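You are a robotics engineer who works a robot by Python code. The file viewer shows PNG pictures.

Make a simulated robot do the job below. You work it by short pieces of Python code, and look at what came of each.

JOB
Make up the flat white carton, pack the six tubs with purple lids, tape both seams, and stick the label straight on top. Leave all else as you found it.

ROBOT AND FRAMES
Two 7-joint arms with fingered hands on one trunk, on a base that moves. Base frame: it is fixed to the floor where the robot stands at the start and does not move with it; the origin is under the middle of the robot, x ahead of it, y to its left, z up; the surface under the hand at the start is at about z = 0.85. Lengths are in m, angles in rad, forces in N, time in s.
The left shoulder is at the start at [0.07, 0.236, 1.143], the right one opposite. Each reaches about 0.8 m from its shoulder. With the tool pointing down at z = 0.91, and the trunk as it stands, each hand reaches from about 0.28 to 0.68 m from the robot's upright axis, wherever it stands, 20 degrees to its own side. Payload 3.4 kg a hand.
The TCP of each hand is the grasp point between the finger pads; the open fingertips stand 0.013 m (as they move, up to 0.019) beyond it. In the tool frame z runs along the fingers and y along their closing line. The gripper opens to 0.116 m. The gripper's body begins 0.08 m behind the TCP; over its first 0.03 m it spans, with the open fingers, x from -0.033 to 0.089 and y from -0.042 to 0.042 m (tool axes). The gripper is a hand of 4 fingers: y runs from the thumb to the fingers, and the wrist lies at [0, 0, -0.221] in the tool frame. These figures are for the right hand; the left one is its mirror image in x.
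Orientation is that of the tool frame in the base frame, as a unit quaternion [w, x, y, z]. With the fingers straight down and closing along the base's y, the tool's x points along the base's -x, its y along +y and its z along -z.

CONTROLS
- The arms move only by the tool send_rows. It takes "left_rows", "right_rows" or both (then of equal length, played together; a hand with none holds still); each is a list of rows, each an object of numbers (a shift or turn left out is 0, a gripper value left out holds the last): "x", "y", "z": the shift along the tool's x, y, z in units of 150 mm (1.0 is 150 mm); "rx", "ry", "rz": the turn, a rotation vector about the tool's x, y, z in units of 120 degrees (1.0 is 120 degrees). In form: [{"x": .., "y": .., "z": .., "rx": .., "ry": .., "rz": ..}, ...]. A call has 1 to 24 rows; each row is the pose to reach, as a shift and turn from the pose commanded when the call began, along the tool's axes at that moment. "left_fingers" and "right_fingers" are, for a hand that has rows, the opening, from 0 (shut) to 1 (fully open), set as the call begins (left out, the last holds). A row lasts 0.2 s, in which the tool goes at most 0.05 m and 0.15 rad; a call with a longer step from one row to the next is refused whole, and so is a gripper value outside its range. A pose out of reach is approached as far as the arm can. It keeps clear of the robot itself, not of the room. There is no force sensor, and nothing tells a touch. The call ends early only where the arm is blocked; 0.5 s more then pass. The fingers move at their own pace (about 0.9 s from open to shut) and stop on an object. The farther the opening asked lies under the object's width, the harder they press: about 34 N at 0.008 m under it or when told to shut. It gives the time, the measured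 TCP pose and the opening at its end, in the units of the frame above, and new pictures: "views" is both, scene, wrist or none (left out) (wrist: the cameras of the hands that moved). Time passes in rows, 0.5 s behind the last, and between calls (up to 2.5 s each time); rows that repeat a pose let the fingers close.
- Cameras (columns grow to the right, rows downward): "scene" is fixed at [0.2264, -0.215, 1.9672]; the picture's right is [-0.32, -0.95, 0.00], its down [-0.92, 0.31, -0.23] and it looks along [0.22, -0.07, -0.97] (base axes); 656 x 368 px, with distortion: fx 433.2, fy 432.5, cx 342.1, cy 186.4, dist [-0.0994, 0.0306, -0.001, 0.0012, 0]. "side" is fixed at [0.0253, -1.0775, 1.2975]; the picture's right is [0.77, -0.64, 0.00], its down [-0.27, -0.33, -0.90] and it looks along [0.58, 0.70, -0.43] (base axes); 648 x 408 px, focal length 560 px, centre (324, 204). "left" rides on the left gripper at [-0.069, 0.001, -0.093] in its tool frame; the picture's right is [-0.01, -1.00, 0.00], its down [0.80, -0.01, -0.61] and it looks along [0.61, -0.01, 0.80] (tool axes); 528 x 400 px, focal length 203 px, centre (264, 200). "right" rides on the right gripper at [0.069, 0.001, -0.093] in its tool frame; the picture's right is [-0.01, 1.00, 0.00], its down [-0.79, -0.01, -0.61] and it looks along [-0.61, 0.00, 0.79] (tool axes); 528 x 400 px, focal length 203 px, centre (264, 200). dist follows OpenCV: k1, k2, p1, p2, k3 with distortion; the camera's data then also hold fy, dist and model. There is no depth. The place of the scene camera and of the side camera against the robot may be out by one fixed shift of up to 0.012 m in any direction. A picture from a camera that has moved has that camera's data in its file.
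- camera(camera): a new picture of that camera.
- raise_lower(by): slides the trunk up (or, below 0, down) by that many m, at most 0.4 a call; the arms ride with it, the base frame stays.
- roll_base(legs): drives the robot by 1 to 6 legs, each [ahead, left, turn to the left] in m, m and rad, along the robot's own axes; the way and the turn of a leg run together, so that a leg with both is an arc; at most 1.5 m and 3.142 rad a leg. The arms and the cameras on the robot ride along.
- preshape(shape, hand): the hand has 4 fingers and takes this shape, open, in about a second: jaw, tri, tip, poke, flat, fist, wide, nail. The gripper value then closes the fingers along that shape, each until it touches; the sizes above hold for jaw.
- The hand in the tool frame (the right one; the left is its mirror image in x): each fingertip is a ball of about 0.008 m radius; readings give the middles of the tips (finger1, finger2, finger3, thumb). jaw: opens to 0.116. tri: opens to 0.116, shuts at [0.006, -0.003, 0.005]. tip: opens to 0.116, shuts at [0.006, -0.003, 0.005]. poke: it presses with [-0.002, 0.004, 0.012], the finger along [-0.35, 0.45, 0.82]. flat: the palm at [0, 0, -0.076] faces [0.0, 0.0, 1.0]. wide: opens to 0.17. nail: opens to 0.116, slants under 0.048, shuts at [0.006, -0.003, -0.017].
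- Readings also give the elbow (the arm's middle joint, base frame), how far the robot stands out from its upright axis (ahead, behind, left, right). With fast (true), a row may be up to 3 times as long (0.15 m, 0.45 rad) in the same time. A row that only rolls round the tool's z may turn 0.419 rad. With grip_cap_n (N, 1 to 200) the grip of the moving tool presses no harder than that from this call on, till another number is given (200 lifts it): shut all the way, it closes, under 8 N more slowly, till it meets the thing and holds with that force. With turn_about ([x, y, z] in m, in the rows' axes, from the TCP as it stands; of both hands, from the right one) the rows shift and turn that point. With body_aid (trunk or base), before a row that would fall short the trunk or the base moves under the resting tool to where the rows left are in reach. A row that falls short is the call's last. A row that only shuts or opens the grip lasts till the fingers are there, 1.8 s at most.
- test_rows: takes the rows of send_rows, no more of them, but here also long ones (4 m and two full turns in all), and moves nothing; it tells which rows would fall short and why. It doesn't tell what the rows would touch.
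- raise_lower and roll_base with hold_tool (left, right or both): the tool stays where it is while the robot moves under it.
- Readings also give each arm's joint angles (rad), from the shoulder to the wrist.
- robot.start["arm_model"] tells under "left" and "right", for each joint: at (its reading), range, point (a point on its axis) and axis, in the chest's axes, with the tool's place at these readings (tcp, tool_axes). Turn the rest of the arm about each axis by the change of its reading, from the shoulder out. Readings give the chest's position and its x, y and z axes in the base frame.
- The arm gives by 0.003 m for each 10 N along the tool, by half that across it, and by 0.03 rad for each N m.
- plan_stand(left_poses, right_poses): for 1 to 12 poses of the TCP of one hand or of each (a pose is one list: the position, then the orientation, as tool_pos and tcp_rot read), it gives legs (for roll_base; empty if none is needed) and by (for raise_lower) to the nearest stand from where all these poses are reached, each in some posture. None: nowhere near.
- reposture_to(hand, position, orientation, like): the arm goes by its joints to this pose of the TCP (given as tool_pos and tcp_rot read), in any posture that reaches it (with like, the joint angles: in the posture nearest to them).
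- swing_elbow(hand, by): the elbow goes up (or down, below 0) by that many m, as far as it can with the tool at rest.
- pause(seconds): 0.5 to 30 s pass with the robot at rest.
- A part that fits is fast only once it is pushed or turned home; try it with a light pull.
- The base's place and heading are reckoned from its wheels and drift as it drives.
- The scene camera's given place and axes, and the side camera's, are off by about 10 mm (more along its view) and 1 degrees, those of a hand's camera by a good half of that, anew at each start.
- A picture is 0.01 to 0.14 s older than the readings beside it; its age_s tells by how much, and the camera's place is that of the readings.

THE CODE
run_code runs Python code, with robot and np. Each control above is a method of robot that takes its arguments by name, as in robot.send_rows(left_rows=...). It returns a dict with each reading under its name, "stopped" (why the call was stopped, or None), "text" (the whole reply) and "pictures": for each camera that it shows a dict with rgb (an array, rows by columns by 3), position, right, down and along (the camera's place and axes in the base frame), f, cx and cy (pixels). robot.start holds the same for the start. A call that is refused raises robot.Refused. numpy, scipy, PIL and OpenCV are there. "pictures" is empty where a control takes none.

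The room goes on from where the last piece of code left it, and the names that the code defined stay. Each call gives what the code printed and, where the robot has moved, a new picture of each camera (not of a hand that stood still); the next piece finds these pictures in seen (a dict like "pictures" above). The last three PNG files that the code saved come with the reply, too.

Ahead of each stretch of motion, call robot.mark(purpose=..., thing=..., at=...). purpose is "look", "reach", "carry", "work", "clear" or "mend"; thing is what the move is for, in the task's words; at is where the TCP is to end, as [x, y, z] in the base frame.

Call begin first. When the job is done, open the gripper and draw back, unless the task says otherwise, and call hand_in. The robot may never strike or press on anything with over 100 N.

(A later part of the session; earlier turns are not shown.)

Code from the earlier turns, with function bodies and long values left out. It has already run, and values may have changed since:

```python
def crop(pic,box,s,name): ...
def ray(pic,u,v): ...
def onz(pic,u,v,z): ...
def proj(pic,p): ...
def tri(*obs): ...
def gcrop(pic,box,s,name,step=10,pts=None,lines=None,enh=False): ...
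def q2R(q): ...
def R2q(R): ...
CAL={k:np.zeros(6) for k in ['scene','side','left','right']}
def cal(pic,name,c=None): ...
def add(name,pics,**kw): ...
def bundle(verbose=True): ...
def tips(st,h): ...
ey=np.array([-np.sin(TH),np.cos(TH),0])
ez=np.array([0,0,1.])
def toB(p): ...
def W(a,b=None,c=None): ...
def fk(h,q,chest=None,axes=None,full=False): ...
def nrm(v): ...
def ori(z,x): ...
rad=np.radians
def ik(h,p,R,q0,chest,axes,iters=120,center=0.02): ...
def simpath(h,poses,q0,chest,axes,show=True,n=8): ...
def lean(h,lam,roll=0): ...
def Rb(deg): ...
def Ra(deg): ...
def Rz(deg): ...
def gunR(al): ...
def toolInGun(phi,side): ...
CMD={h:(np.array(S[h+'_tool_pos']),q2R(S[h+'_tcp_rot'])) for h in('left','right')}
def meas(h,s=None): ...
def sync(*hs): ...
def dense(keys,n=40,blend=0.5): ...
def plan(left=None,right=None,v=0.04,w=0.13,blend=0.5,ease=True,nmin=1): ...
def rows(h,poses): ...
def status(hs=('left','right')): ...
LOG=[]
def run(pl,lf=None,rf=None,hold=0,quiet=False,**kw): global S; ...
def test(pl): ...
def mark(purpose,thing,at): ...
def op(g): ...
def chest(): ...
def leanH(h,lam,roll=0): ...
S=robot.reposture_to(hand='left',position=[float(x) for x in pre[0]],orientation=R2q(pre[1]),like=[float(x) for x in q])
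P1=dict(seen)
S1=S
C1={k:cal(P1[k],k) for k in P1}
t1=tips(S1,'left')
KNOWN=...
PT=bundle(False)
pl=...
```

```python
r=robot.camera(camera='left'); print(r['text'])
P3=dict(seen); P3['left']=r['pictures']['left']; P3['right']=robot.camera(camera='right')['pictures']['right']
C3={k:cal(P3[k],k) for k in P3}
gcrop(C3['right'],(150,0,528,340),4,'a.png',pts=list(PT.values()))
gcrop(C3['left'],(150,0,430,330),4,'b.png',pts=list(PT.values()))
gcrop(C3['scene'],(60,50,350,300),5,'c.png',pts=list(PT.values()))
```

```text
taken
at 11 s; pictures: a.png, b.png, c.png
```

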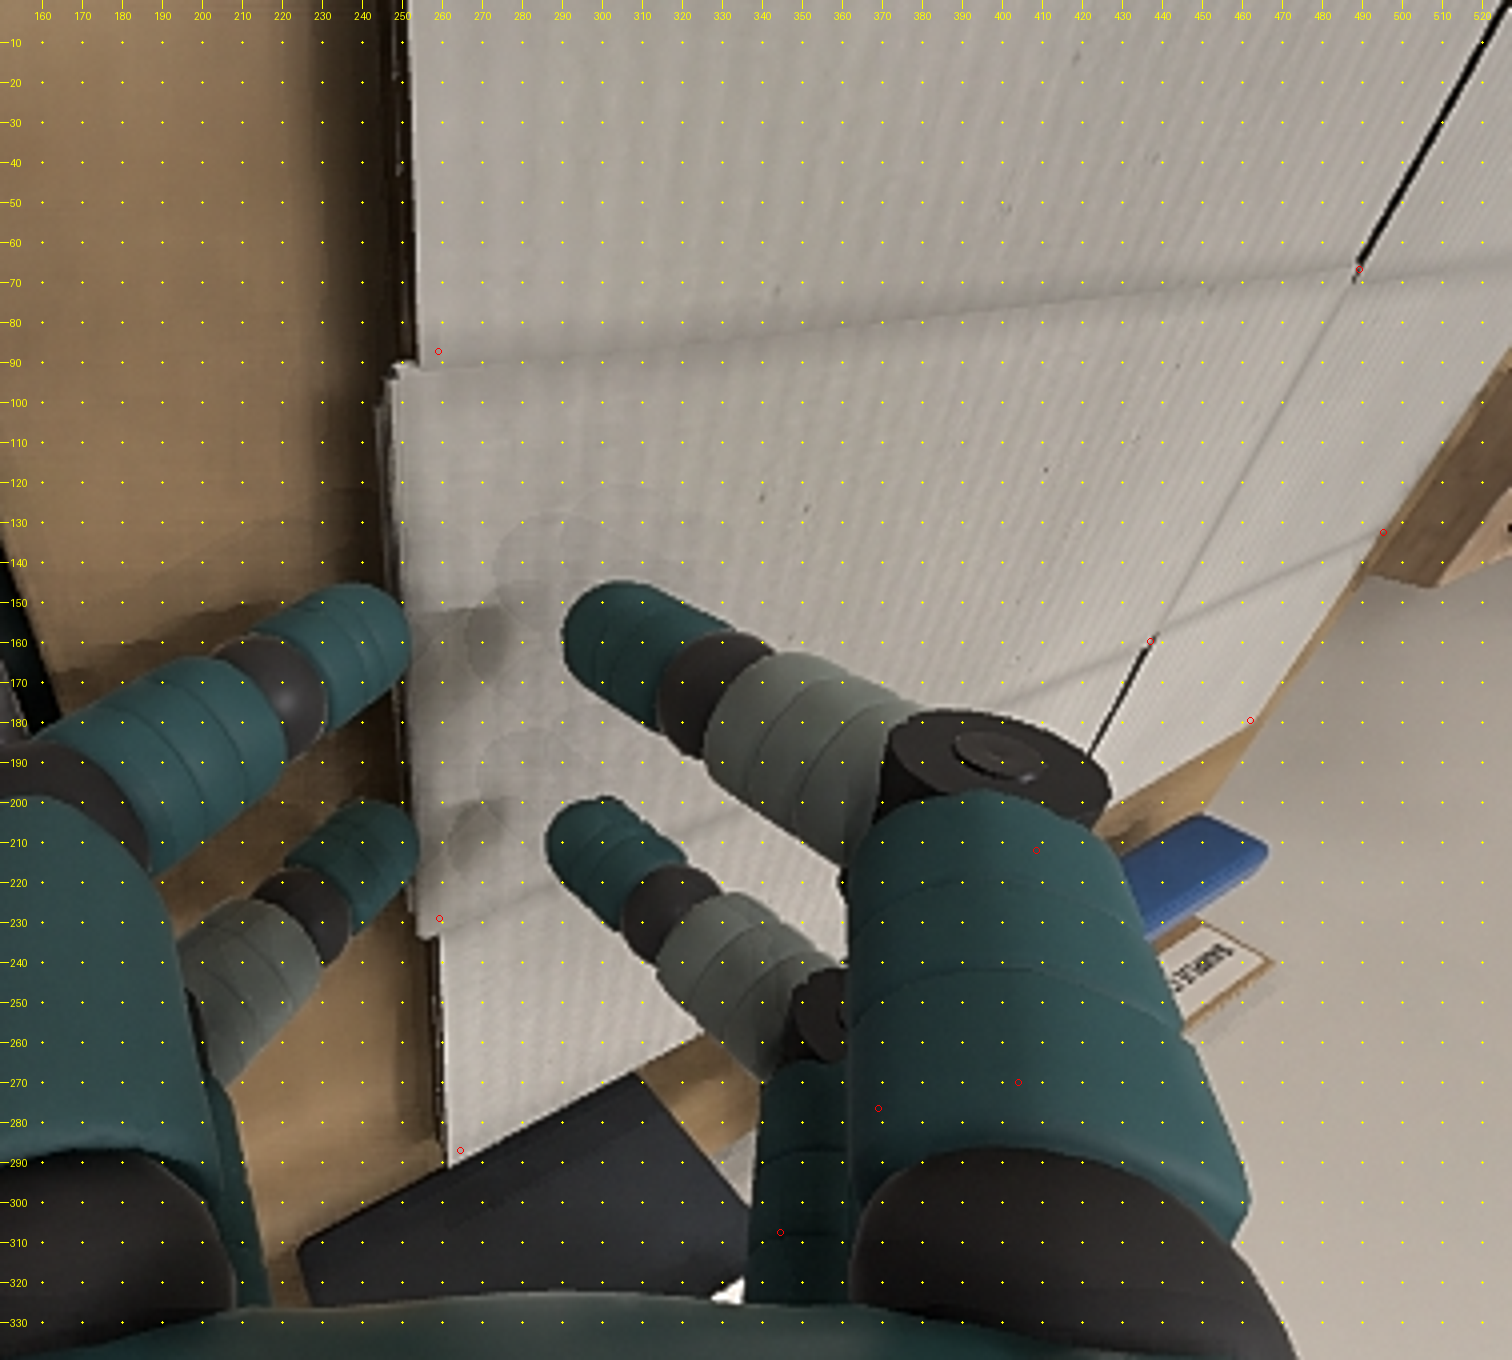

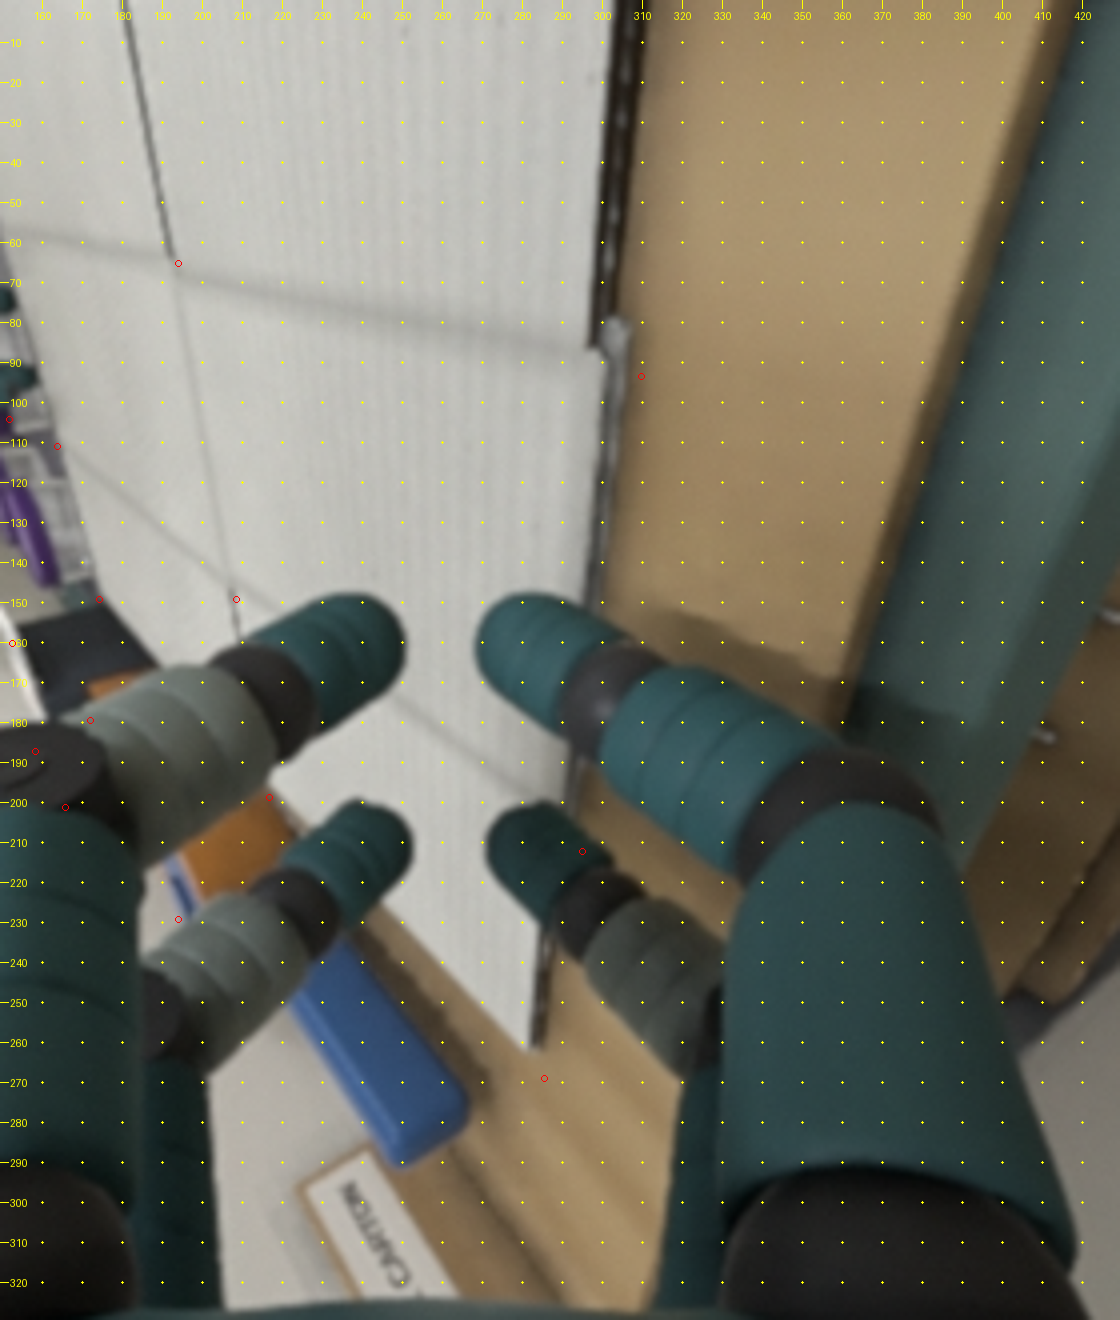

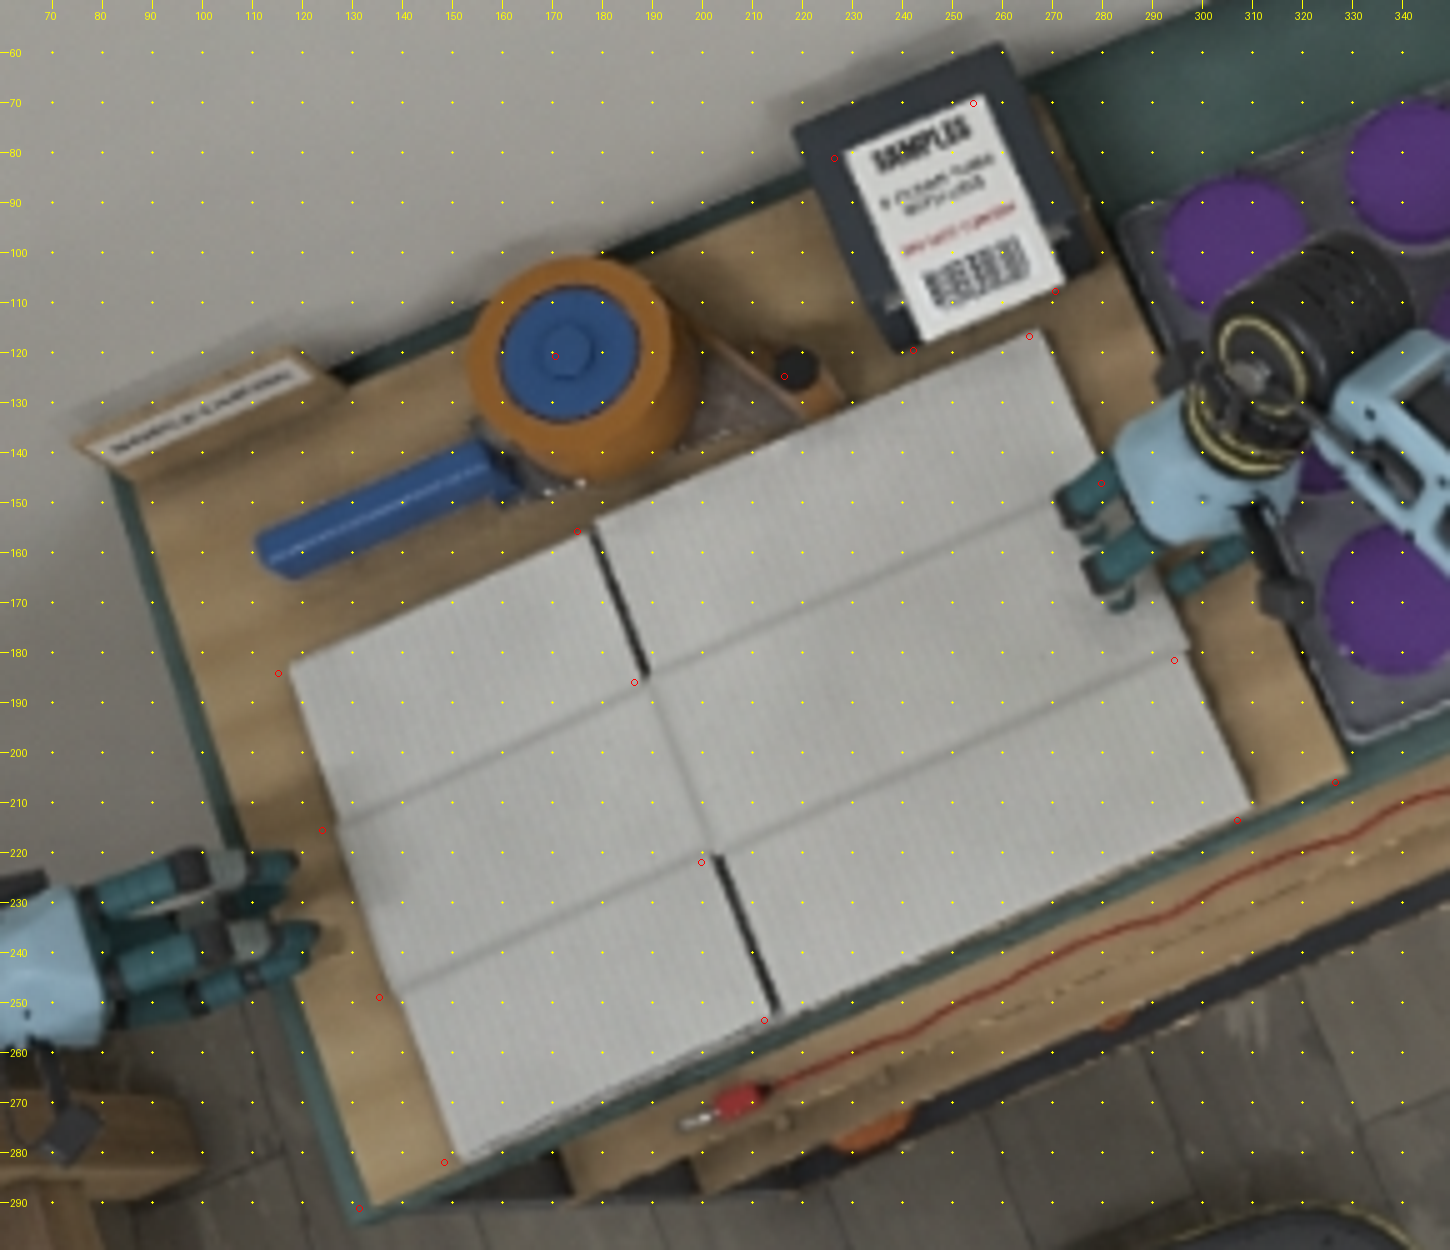

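```python
for n,kw in dict(sni2=dict(scene=(202.6,220.6),right=(489.3,65.5),left=(192.5,64.5)),sfi2=dict(scene=(189.2,185.3),right=(437.3,159.5),left=(208,148)),
  wRN2=dict(scene=(297.5,179.7),right=(248.5,90.5)),wRF2=dict(right=(254,234.3),left=(164,110)),FR2=dict(scene=(267.5,115.3),right=(261.5,291),left=(174.5,149.5)),
  FL2=dict(scene=(117.3,182.3),left=(281.5,262.5),right=(462,181)),wLN2=dict(scene=(138.3,247.7),left=(301,87.5)),wLF2=dict(scene=(126.8,214.3),right=(495,132.5))).items(): add(n,P3,**kw)
PT=bundle(False)
for n in PT:
    if n.endswith('2'): print(n,toB(PT[n]),toB(PT[n]-PT[n[:-1]]))
print(CAL)
C3={k:cal(P3[k],k) for k in P3}
def onplane(pic,u,v,p,n):
    o,r=ray(pic,u,v); return o+r*((p-o)@n)/(r@n)
p,R=meas('right')
for nm,uv in dict(tip=(304,159),dip=(327,174),pip=(398,213),pipAxisEnd=(398,189),base=(420,345),tipL=(238,160),dipL=(215,174),pipL=(158,215)).items():
    print(nm,R.T@(onplane(C3['right'],*uv,p+R[:,0]*0.019,R[:,0])-p))
print(S['right_fingertips'])
gcrop(C3['side'],(190,90,310,200),10,'a.png',pts=tips(S,'right'))
```

```text
sni2 [0.4745 0.0188 0.8714] [-0.0008 -0.0056  0.0001]
sfi2 [0.5768 0.0217 0.8707] [-0.0012 -0.0031 -0.0001]
wRN2 [ 0.4752 -0.245   0.8764] [ 0.0006 -0.009   0.0042]
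wRF2 [ 0.5801 -0.2437  0.8714] [ 0.0019 -0.0061  0.0001]
FR2 [ 0.6721 -0.2383  0.8717] [ 0.0025 -0.005  -0.0004]
FL2 [0.6629 0.1948 0.8647] [-0.0013 -0.008   0.0006]
wLN2 [0.4772 0.1976 0.8641] [-0.0023 -0.0077  0.0005]
wLF2 [0.5723 0.1977 0.865 ] [-0.0018 -0.0082  0.0011]
{'scene': array([ 0.0028,  0.0011,  0.012 , -0.024 ,  0.0086, -0.0042]), 'side': array([ 0.0001, -0.    , -0.0055, -0.0013,  0.0067, -0.0187]), 'left': array([ 0.002 ,  0.0028, -0.0041, -0.0014, -0.0073,  0.0007]), 'right': array([-0.004 ,  0.0009, -0.0047,  0.0009,  0.009 ,  0.0042])}
tip [0.019  0.0202 0.0093]
dip [ 0.019   0.029  -0.0081]
pip [ 0.019   0.0486 -0.0386]
pipAxisEnd [ 0.019   0.0574 -0.0222]
base [ 0.019   0.0302 -0.0818]
tipL [ 0.019  -0.0176  0.009 ]
dipL [ 0.019  -0.0279 -0.0068]
pipL [ 0.019  -0.0442 -0.0381]
[[0.0189, 0.0179, 0.0048], [-0.0192, 0.018, 0.0054], [-0.0188, -0.0176, 0.005], [0.0188, -0.0184, 0.005]]
at 11 s; pictures: a.png
```

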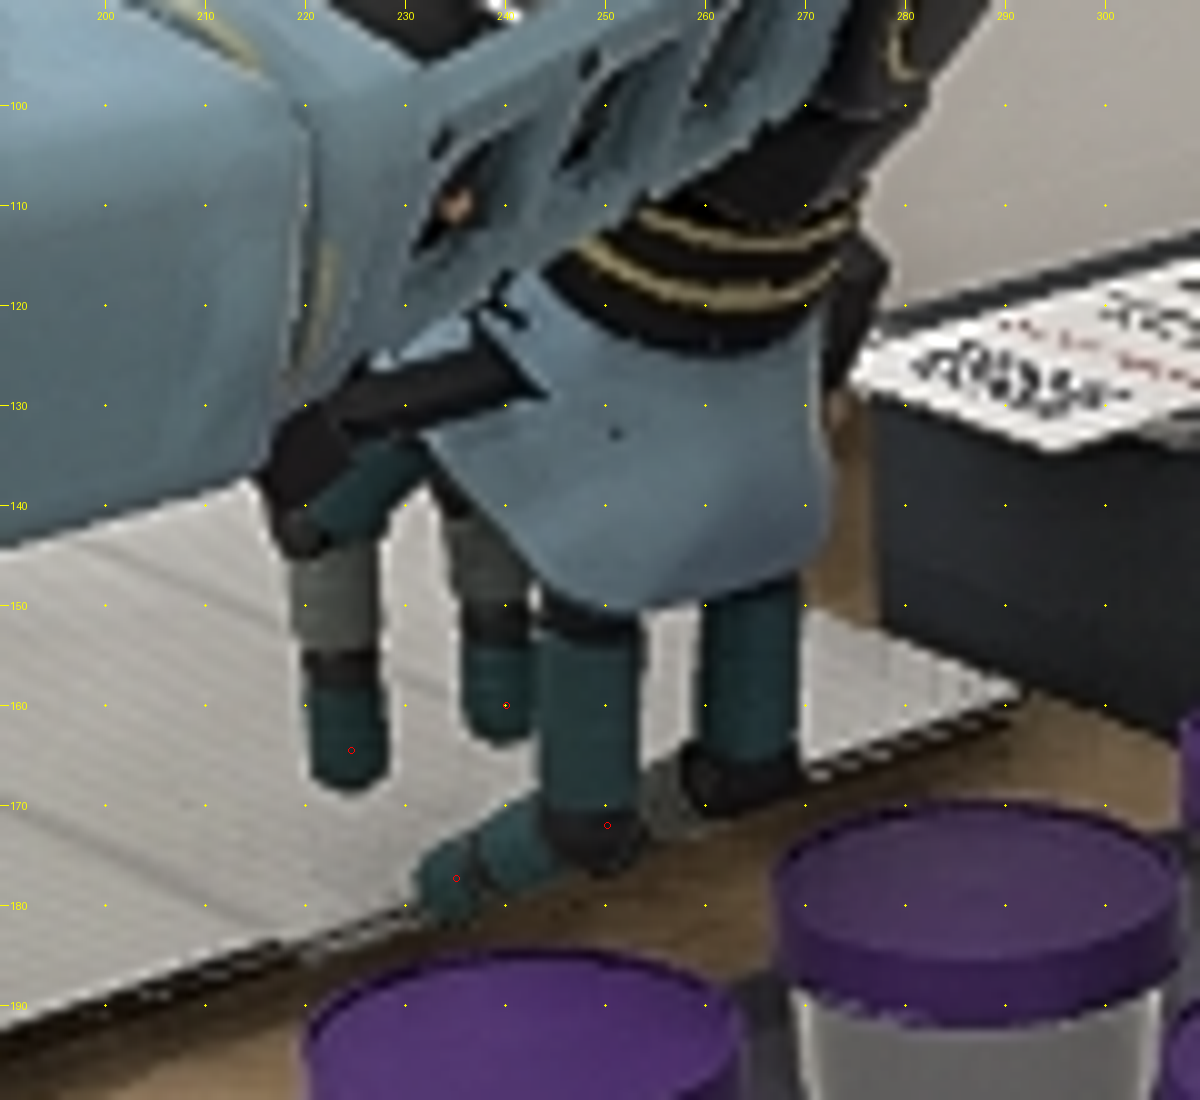

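```python
tr=tips(S,'right'); pL,RL=meas('left')
KNOWN+=[('right',P3['right'],304.3,158.8,tr[0],.7),('right',P3['right'],297.5,210.5,tr[1],.7),('right',P3['right'],242.3,211.5,tr[2],.7),('right',P3['right'],238,159.6,tr[3],.7),
 ('left',P3['left'],259.5,161.8,pL+RL@[-.019,0,.005],.7),('left',P3['left'],261.7,211.5,pL+RL@[.019,0,.005],.7),
 ('side',P3['side'],224.2,164.3,tr[0],.5),('side',P3['side'],239.5,160.2,tr[1],.5),('side',P3['side'],234.8,177.5,tr[3],.7)]
PT=bundle(False)
for n in PT: print(n,toB(PT[n]))
print(CAL)
C3={k:cal(P3[k],k) for k in P3}
gcrop(C3['right'],(200,60,330,250),7,'a.png',pts=list(PT.values())+list(tr))
```

```text
NR [ 0.387  -0.234   0.8716]
FR [ 0.6709 -0.2334  0.872 ]
FL [0.6647 0.2033 0.8643]
NL [0.3871 0.2016 0.864 ]
sni [0.4759 0.024  0.8717]
sfi [0.5788 0.0247 0.871 ]
sno [0.3881 0.0227 0.8717]
sfo [0.6683 0.0263 0.8718]
bNR [ 0.3871 -0.2874  0.8561]
bNL [0.3844 0.2537 0.8568]
wLN [0.4796 0.2054 0.8642]
wLF [0.5744 0.2062 0.8643]
wRN [ 0.4756 -0.2367  0.8724]
wRF [ 0.5794 -0.2379  0.8714]
lNL [ 0.6619 -0.1776  0.9321]
lNR [ 0.662  -0.2545  0.9327]
lFR [ 0.7746 -0.2538  0.936 ]
lFL [ 0.7756 -0.177   0.935 ]
roller [ 0.6839 -0.1108  0.9142]
hub [ 0.7428 -0.0052  0.916 ]
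cardL [ 0.6203 -0.5263  0.8518]
cardR [ 0.5115 -0.9352  0.8536]
sni2 [0.4751 0.0181 0.8718]
sfi2 [0.5777 0.0214 0.8709]
wRN2 [ 0.4773 -0.2456  0.8746]
wRF2 [ 0.5818 -0.2447  0.8715]
FR2 [ 0.6737 -0.2389  0.8717]
FL2 [0.6633 0.1954 0.865 ]
wLN2 [0.4774 0.1975 0.8644]
wLF2 [0.5724 0.1978 0.8655]
{'scene': array([ 0.0057, -0.0004,  0.0119, -0.0239,  0.0061, -0.0065]), 'side': array([ 0.0038,  0.    , -0.0054, -0.001 ,  0.0044, -0.019 ]), 'left': array([ 0.0013,  0.0035, -0.005 , -0.0019, -0.0047, -0.0007]), 'right': array([-0.0054,  0.0032, -0.0041,  0.0045,  0.0123,  0.0026])}
at 11 s; pictures: a.png
```

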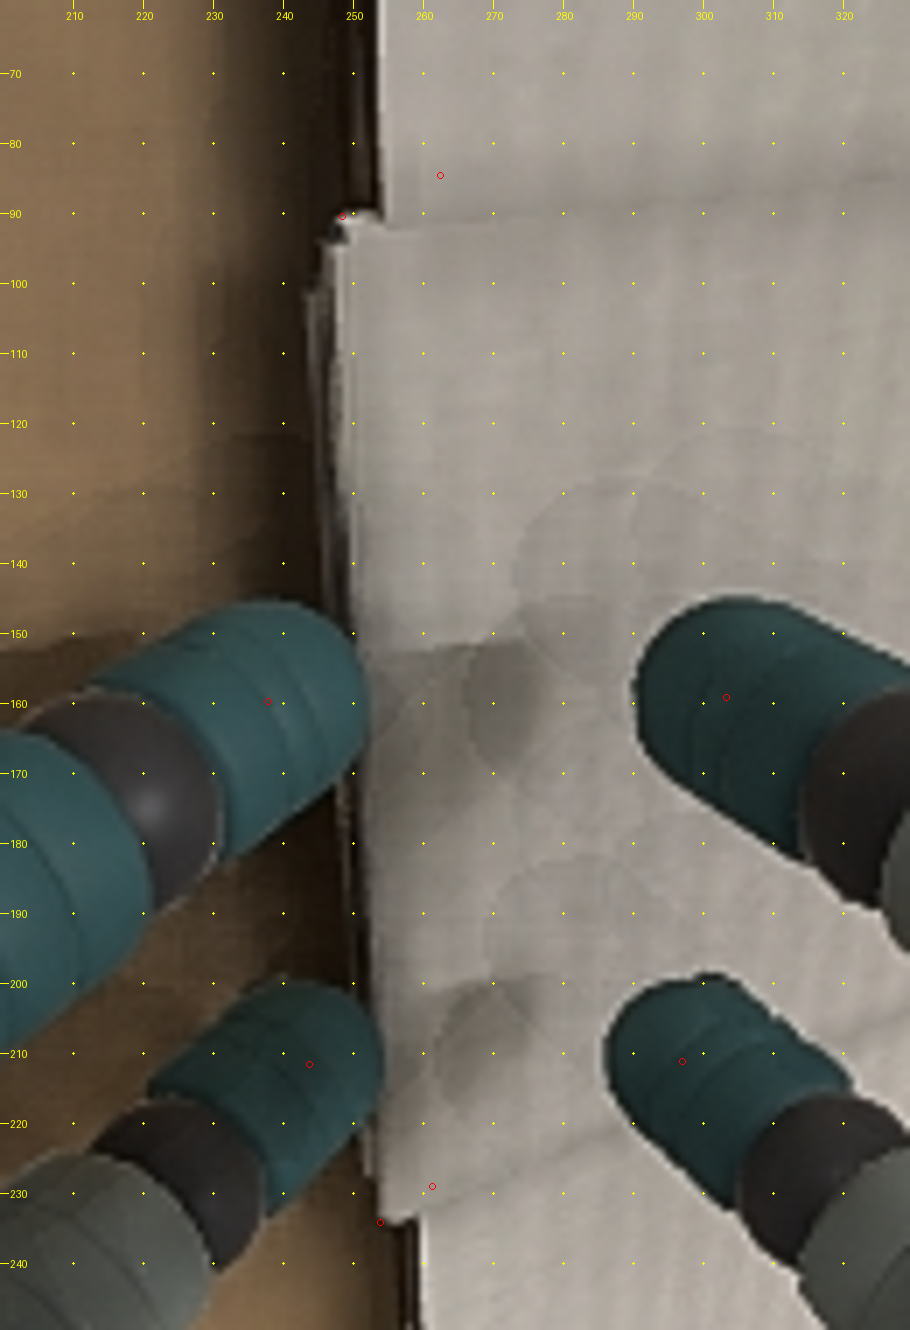

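```python
def ballpose(h,lam,a,b,z,gap,which=-1):
    "TCP pose that puts the lower (which=-1) or upper (+1) fingertip pair's ball centres at (a,b,z)"
    R=leanH(h,lam); y=R[:,1]; s=1 if h=='right' else -1
    up=y if (y@(s*ey*np.cos(rad(lam))+ez*np.sin(rad(lam))))>0 else -y
    return W(a,b,z)-R[:,2]*0.005-which*up*(gap/2+0.008),R
A0=.524
mark('reach','flat white carton, both folded edges',ballpose('right',25,A0,-.250,.8645,.026)[0])
pl=plan(left=[ballpose('left',46,A0,.214,.882,0),ballpose('left',42,A0,.210,.8645,0),ballpose('left',42,A0,.2035,.8642,0)],
        right=[ballpose('right',26,A0,-.257,.875,.026),ballpose('right',25,A0,-.2565,.8648,.026),ballpose('right',25,A0,-.2505,.8648,.026)],v=0.008,w=0.06,blend=0.3)
run(pl,rf=op(.026),hold=1)
for h in('left','right'): print(toB(tips(S,h)))
```

```text
8 rows
L B [0.5248 0.2013 0.8737] err mm [0.8 0.4 0.4] rot [ 0.004  0.002 -0.   ] open 0.0 q [ 0.96  1.13 -1.08  1.52 -1.12  1.22  1.85] elb [0.24 0.45 1.07]
R B [ 0.5251 -0.2373  0.8804] err mm [ 1.1 -3.7  2.2] rot [-0.007 -0.003  0.002] open 0.0255 q [ 1.23  0.77 -1.24  1.34 -1.43  1.42  1.98] elb [ 0.24 -0.44  1.08]
t 13.0 stopped None chest [0.0016 0.0001 1.1427]
[[0.506  0.1945 0.8738]
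 [0.5432 0.1974 0.8735]
 [0.5437 0.2013 0.8683]
 [0.5067 0.1999 0.8708]]
[[ 0.5055 -0.2165  0.8847]
 [ 0.5441 -0.2162  0.8855]
 [ 0.5444 -0.253   0.868 ]
 [ 0.5062 -0.2534  0.8678]]
at 13 s; pictures: scene, right, left, side
```

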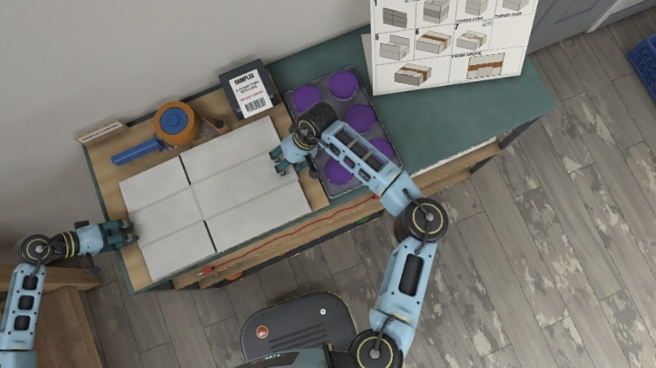

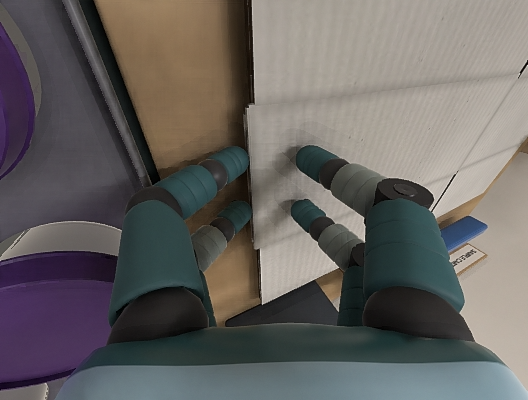

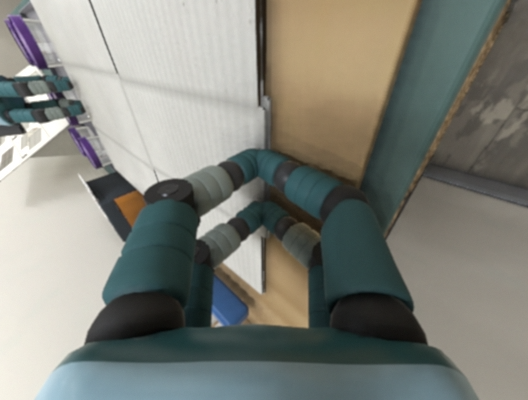

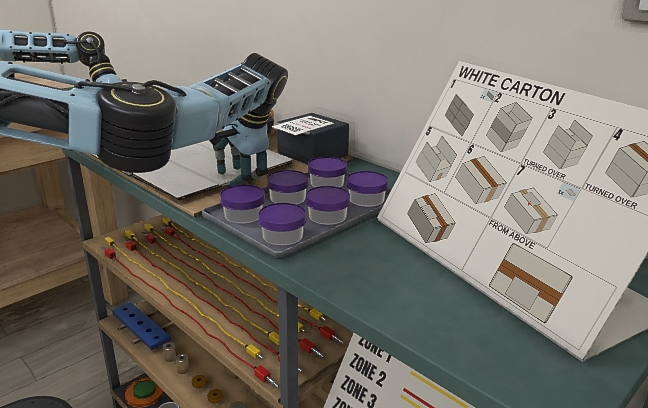

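```python
for s in LOG: print(s['time_s'],toB(s['right_tool_pos']),toB(s['left_tool_pos']),toB(s['chest position']),s['left_opening'],s['robot x, y, heading'])
print(S['left_fingertips'])
P4=dict(seen); C4={k:cal(P4[k],k) for k in P4}
q2=[PT[n] for n in PT if n.endswith('2')]
gcrop(C4['left'],(170,60,370,320),5,'a.png',pts=q2+list(tips(S,'left')))
gcrop(C4['right'],(170,60,370,320),5,'b.png',pts=q2+list(tips(S,'right')))
gcrop(C4['side'],(190,120,310,200),10,'c.png',pts=q2+list(tips(S,'right')))
```

```text
6.7 [ 0.5271 -0.2401  0.8947] [0.527  0.2313 0.8933] [-0.0012  0.0034  1.1434] 0.0569 [0.0003, -0.0044, 0.006]
8.7 [ 0.5289 -0.2418  0.8922] [0.526  0.2361 0.9175] [ 0.003  -0.0008  1.1431] 0.0659 [0.0003, -0.0044, 0.006]
10.1 [ 0.5289 -0.2419  0.8921] [0.5272 0.2212 0.9122] [ 0.0031 -0.0009  1.1431] 0.0274 [0.0003, -0.0044, 0.006]
13.0 [ 0.5251 -0.2373  0.8804] [0.5248 0.2013 0.8737] [0.0016 0.0001 1.1427] 0.0 [0.0003, -0.0044, 0.006]
[[-0.0188, 0.0051, 0.0045], [0.0184, 0.0028, 0.0027], [0.0189, -0.0035, 0.004], [-0.0181, -0.0009, 0.0032]]
at 13 s; pictures: a.png, b.png, c.png
```

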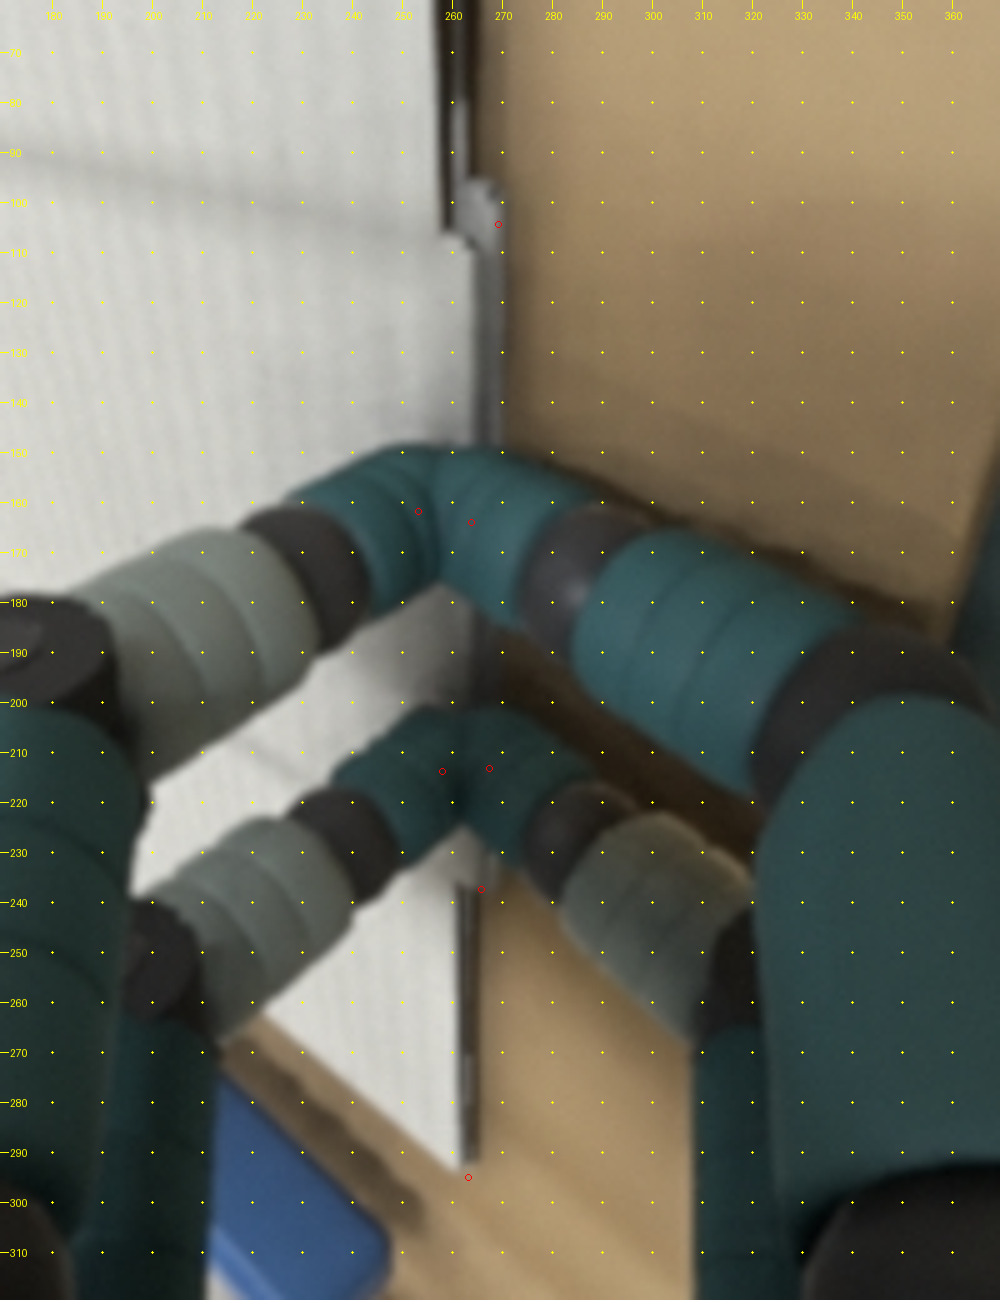

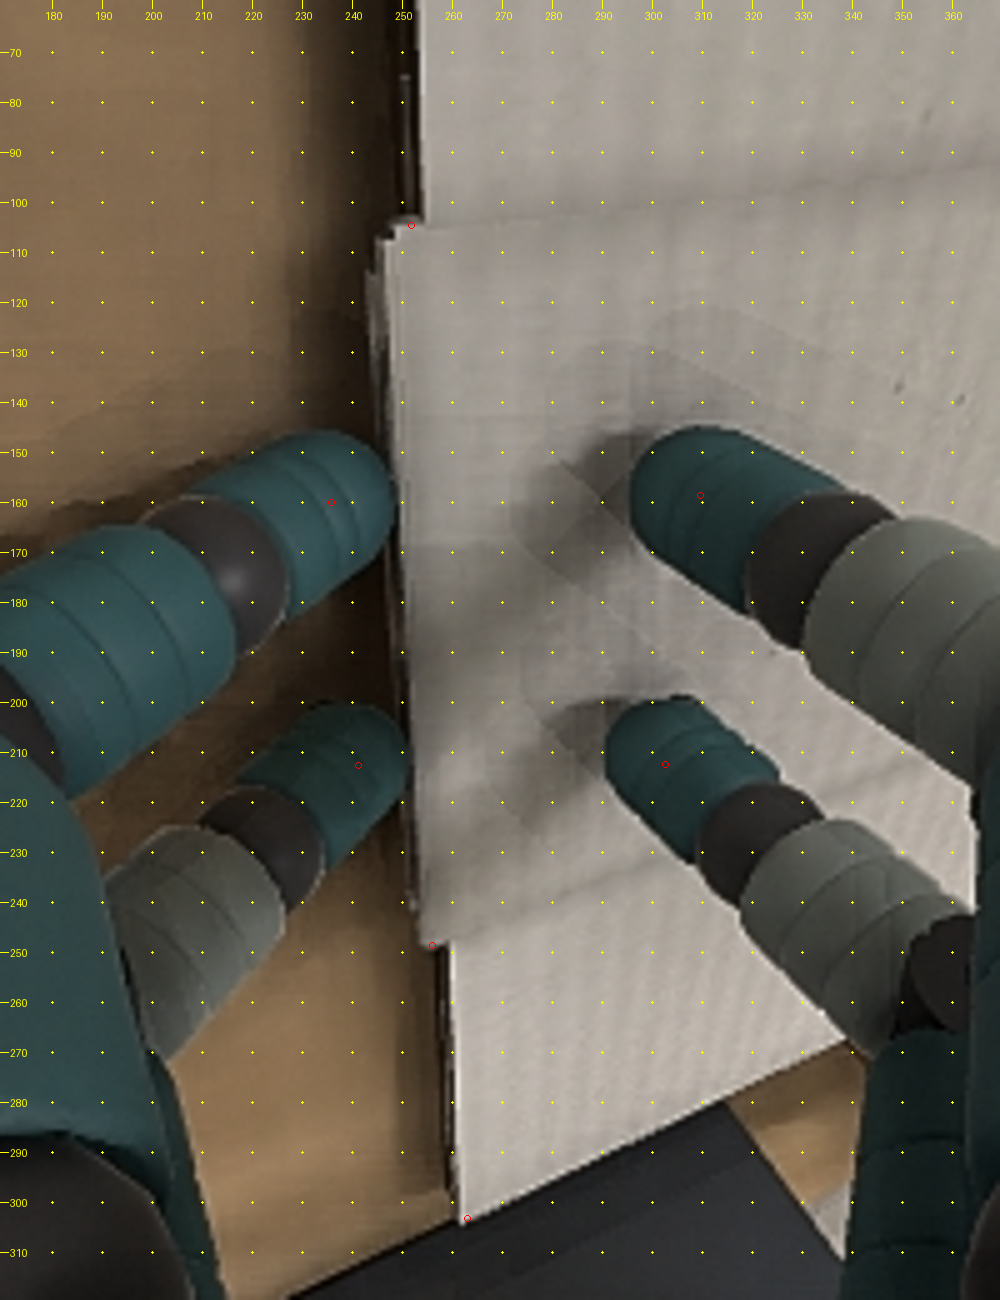

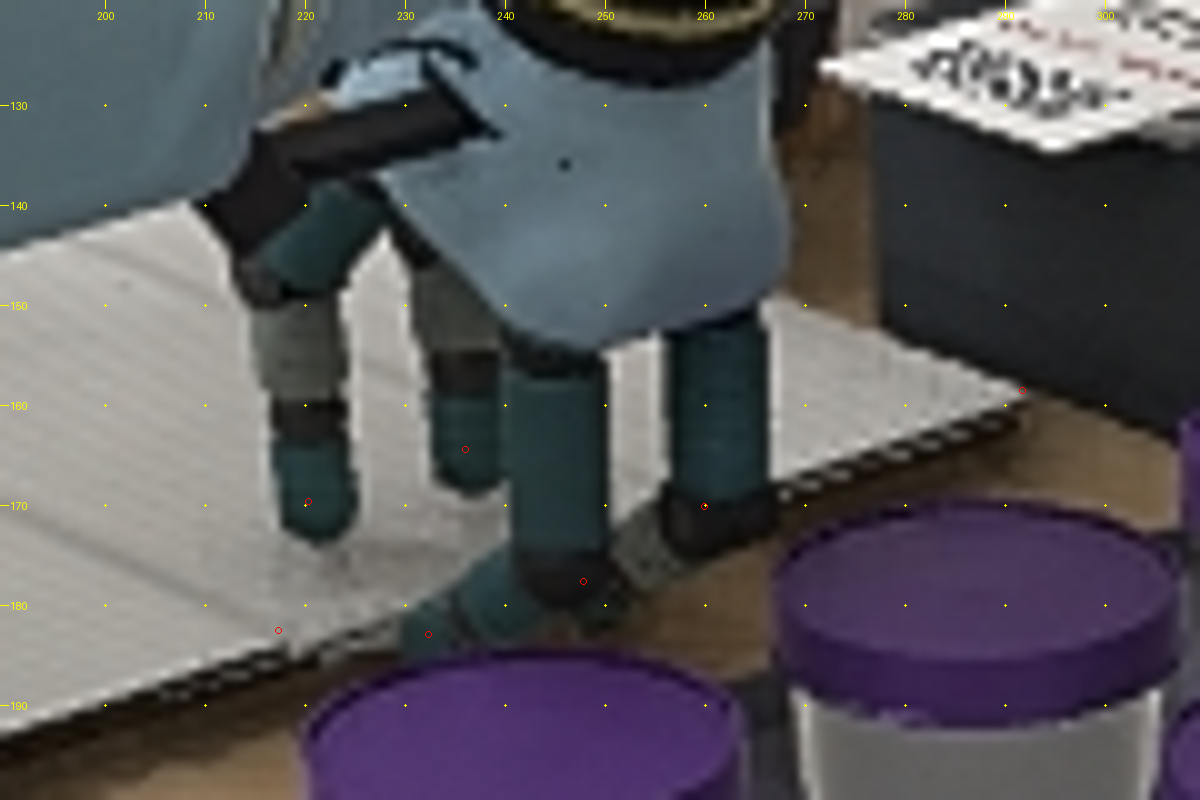

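```python
CMD['right']=(CMD['right'][0]+W(.0019,-.0038,.0001),CMD['right'][1])
mark('work','flat white carton: press the folds towards each other',ballpose('right',25,A0,-.2495,.8640,.026)[0])
pl=plan(left=[ballpose('left',42,A0,.2045,.8642,.004),ballpose('left',42,A0,.2015,.8640,.004)],
        right=[ballpose('right',25,A0,-.254,.8635,.026),ballpose('right',25,A0,-.2495,.8635,.026)],v=0.002,w=0.06,blend=0.3)
run(pl,lf=op(.004),hold=0)
for h in('left','right'): print(toB(tips(S,h)))
```

```text
5 rows
L B [0.5249 0.198  0.8758] err mm [0.9 0.6 1.4] rot [ 0.004  0.002 -0.   ] open 0.0046 q [ 0.96  1.12 -1.08  1.52 -1.12  1.22  1.86] elb [0.24 0.45 1.07]
R B [ 0.5246 -0.235   0.8796] err mm [ 0.6 -2.4  2.7] rot [-0.009 -0.005  0.001] open 0.0261 q [ 1.23  0.77 -1.24  1.35 -1.44  1.42  1.99] elb [ 0.24 -0.43  1.08]
t 14.5 stopped None chest [ 0.0014 -0.0014  1.1431]
[[0.5066 0.1867 0.8785]
 [0.544  0.1873 0.8785]
 [0.5436 0.2033 0.8656]
 [0.506  0.203  0.8663]]
[[ 0.505  -0.2141  0.8839]
 [ 0.5436 -0.2138  0.8847]
 [ 0.5432 -0.2529  0.866 ]
 [ 0.5068 -0.2521  0.8664]]
at 15 s; pictures: scene, left, side
```

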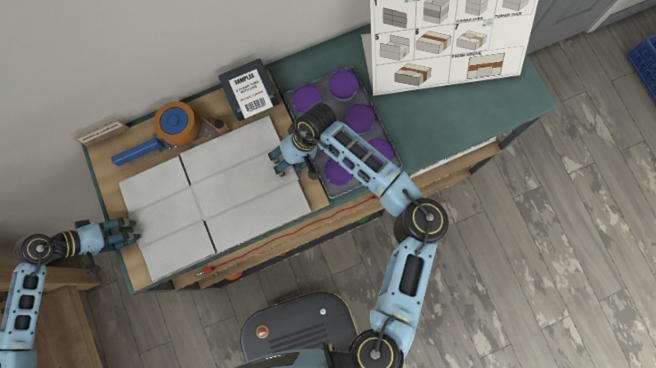

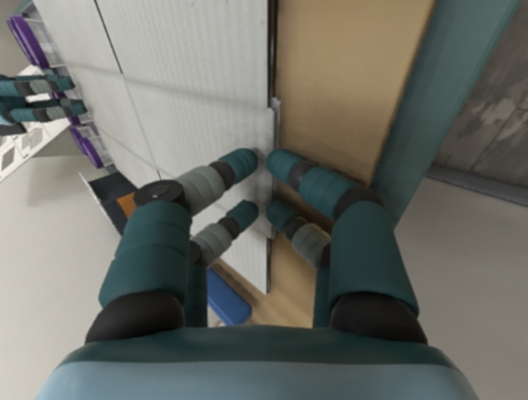

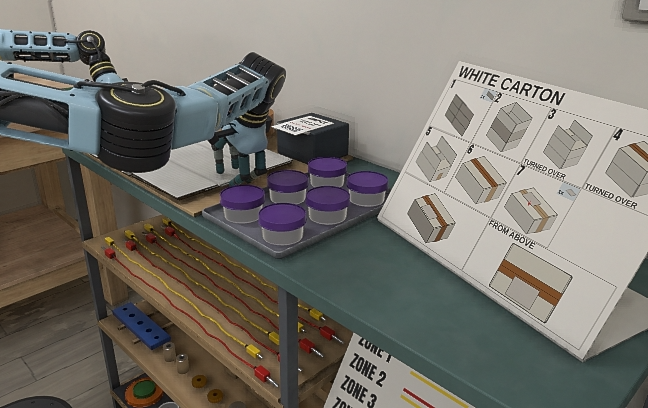

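```python
HR=np.array([-.068,.860]); HL=np.array([.195,.860]); WW=.1765
def r_open(th,pre=None):
    t=rad(th); pre=np.interp(th,[2,15,45],[.003,.003,.0]) if pre is None else pre
    drop=np.interp(th,[25,80],[0,.007])
    c=HR+(WW-drop)*np.array([-np.cos(t),np.sin(t)])+.004*np.array([-np.sin(t),-np.cos(t)])
    n=np.array([-1.,0]) if th<=60 else np.array([-np.sin(t),-np.cos(t)])*np.interp(th,[60,90],[0,1])+np.array([-1.,0])*np.interp(th,[60,90],[1,0])
    c=c+.008*n/np.linalg.norm(n)+[pre,0]
    return ballpose('right',np.interp(th,[15,80],[25,36]),A0,c[0],c[1],.026)
def l_open(th):
    t=rad(th); lam=np.interp(th,[55,115],[42,68]); hz=np.interp(th,[55,115],[.0175,.045])
    x=min(.0084,(hz*np.cos(t)-.012)/max(np.sin(t),1e-3))
    return ballpose('left',lam,A0,HL[0]-x,HL[1]+hz,.004,which=1)
print(toB(l_open(3)[0]),toB(CMD['left'][0]),toB(r_open(2.3)[0]),toB(CMD['right'][0]))
ths=[4,7,11,16,22,29,36,43,48,50]
pl={'left':[l_open(t) for t in ths],'right':[r_open(t) for t in ths]}
mark('work','flat white carton: open it into a tube',pl['right'][-1][0])
run(pl)
for h in('left','right'): print(toB(tips(S,h)))
```

```text
[0.524  0.1974 0.8745] [0.524  0.1974 0.8744] [ 0.524  -0.2326  0.8765] [ 0.524  -0.2326  0.8769]
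10 rows
L B [0.524  0.2132 0.8813] err mm [0.  6.4 6.8] rot [ 0.004 -0.     0.005] open 0.0043 q [ 0.96  1.14 -1.07  1.51 -1.11  1.24  1.83] elb [0.23 0.45 1.08]
R B [ 0.5235 -0.177   1.0051] err mm [-0.5 -2.  -0.2] rot [-0.021 -0.003  0.002] open 0.0271 q [ 1.41  0.69 -1.15  1.39 -1.32  1.57  2.18] elb [ 0.26 -0.42  1.12]
t 17.1 stopped None chest [-0.0005  0.0003  1.1438]
[[0.5051 0.2026 0.8855]
 [0.5429 0.2027 0.8855]
 [0.5427 0.2179 0.8692]
 [0.5058 0.2185 0.8698]]
[[ 0.504  -0.1653  1.0098]
 [ 0.5428 -0.1657  1.0096]
 [ 0.5427 -0.1939  0.9905]
 [ 0.506  -0.1947  0.9907]]
at 17 s; pictures: scene, right, left, side
```

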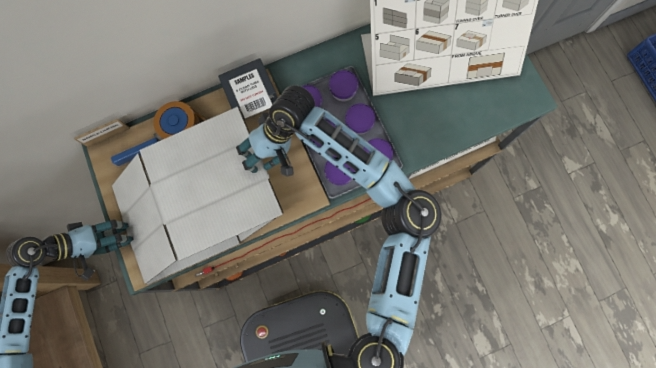

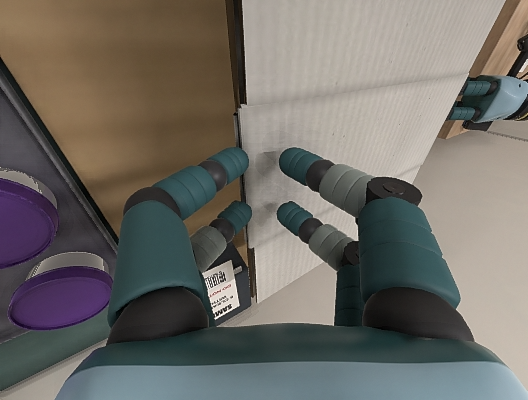

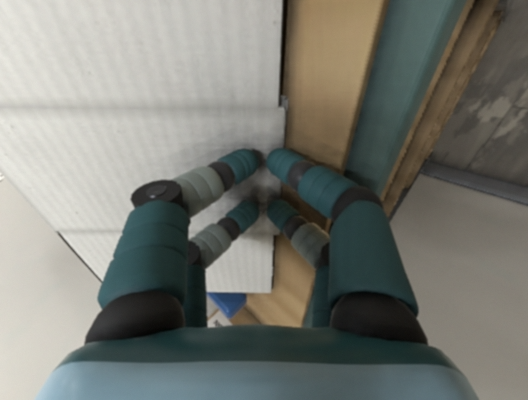

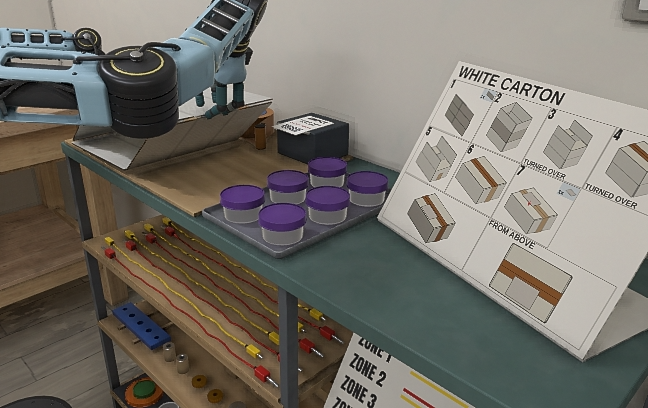

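```python
def grab():
    global PP,CC
    PP={k:robot.camera(camera=k)['pictures'][k] for k in('scene','side','left','right')}
    CC={k:cal(PP[k],k) for k in PP}; return PP
P5=dict(seen); C5={k:cal(P5[k],k) for k in P5}
def tube_lines(hl,th,W_=.177,L_=.263,a0=.386,a1=.671,z0=.860):
    t=rad(th); d=np.array([-np.cos(t),np.sin(t)])*W_
    c=[np.array([hl,z0]),np.array([hl-L_,z0])]; c+= [c[1]+d,c[0]+d]
    Ls=[[W(a,*c[i%4]) for i in range(5)] for a in(a0,.478,.577,a1)]
    return Ls+[[W(a0,*k),W(a1,*k)] for k in c]
Ls=tube_lines(.195,50)
gcrop(C5['scene'],(80,80,330,300),5,'a.png',lines=Ls)
gcrop(C5['side'],(50,70,300,210),6,'b.png',lines=Ls)
gcrop(C5['left'],(150,0,400,330),4,'c.png',lines=[l for l in Ls[4:]],pts=tips(S,'left'))
```

```text
at 17 s; pictures: a.png, b.png, c.png
```

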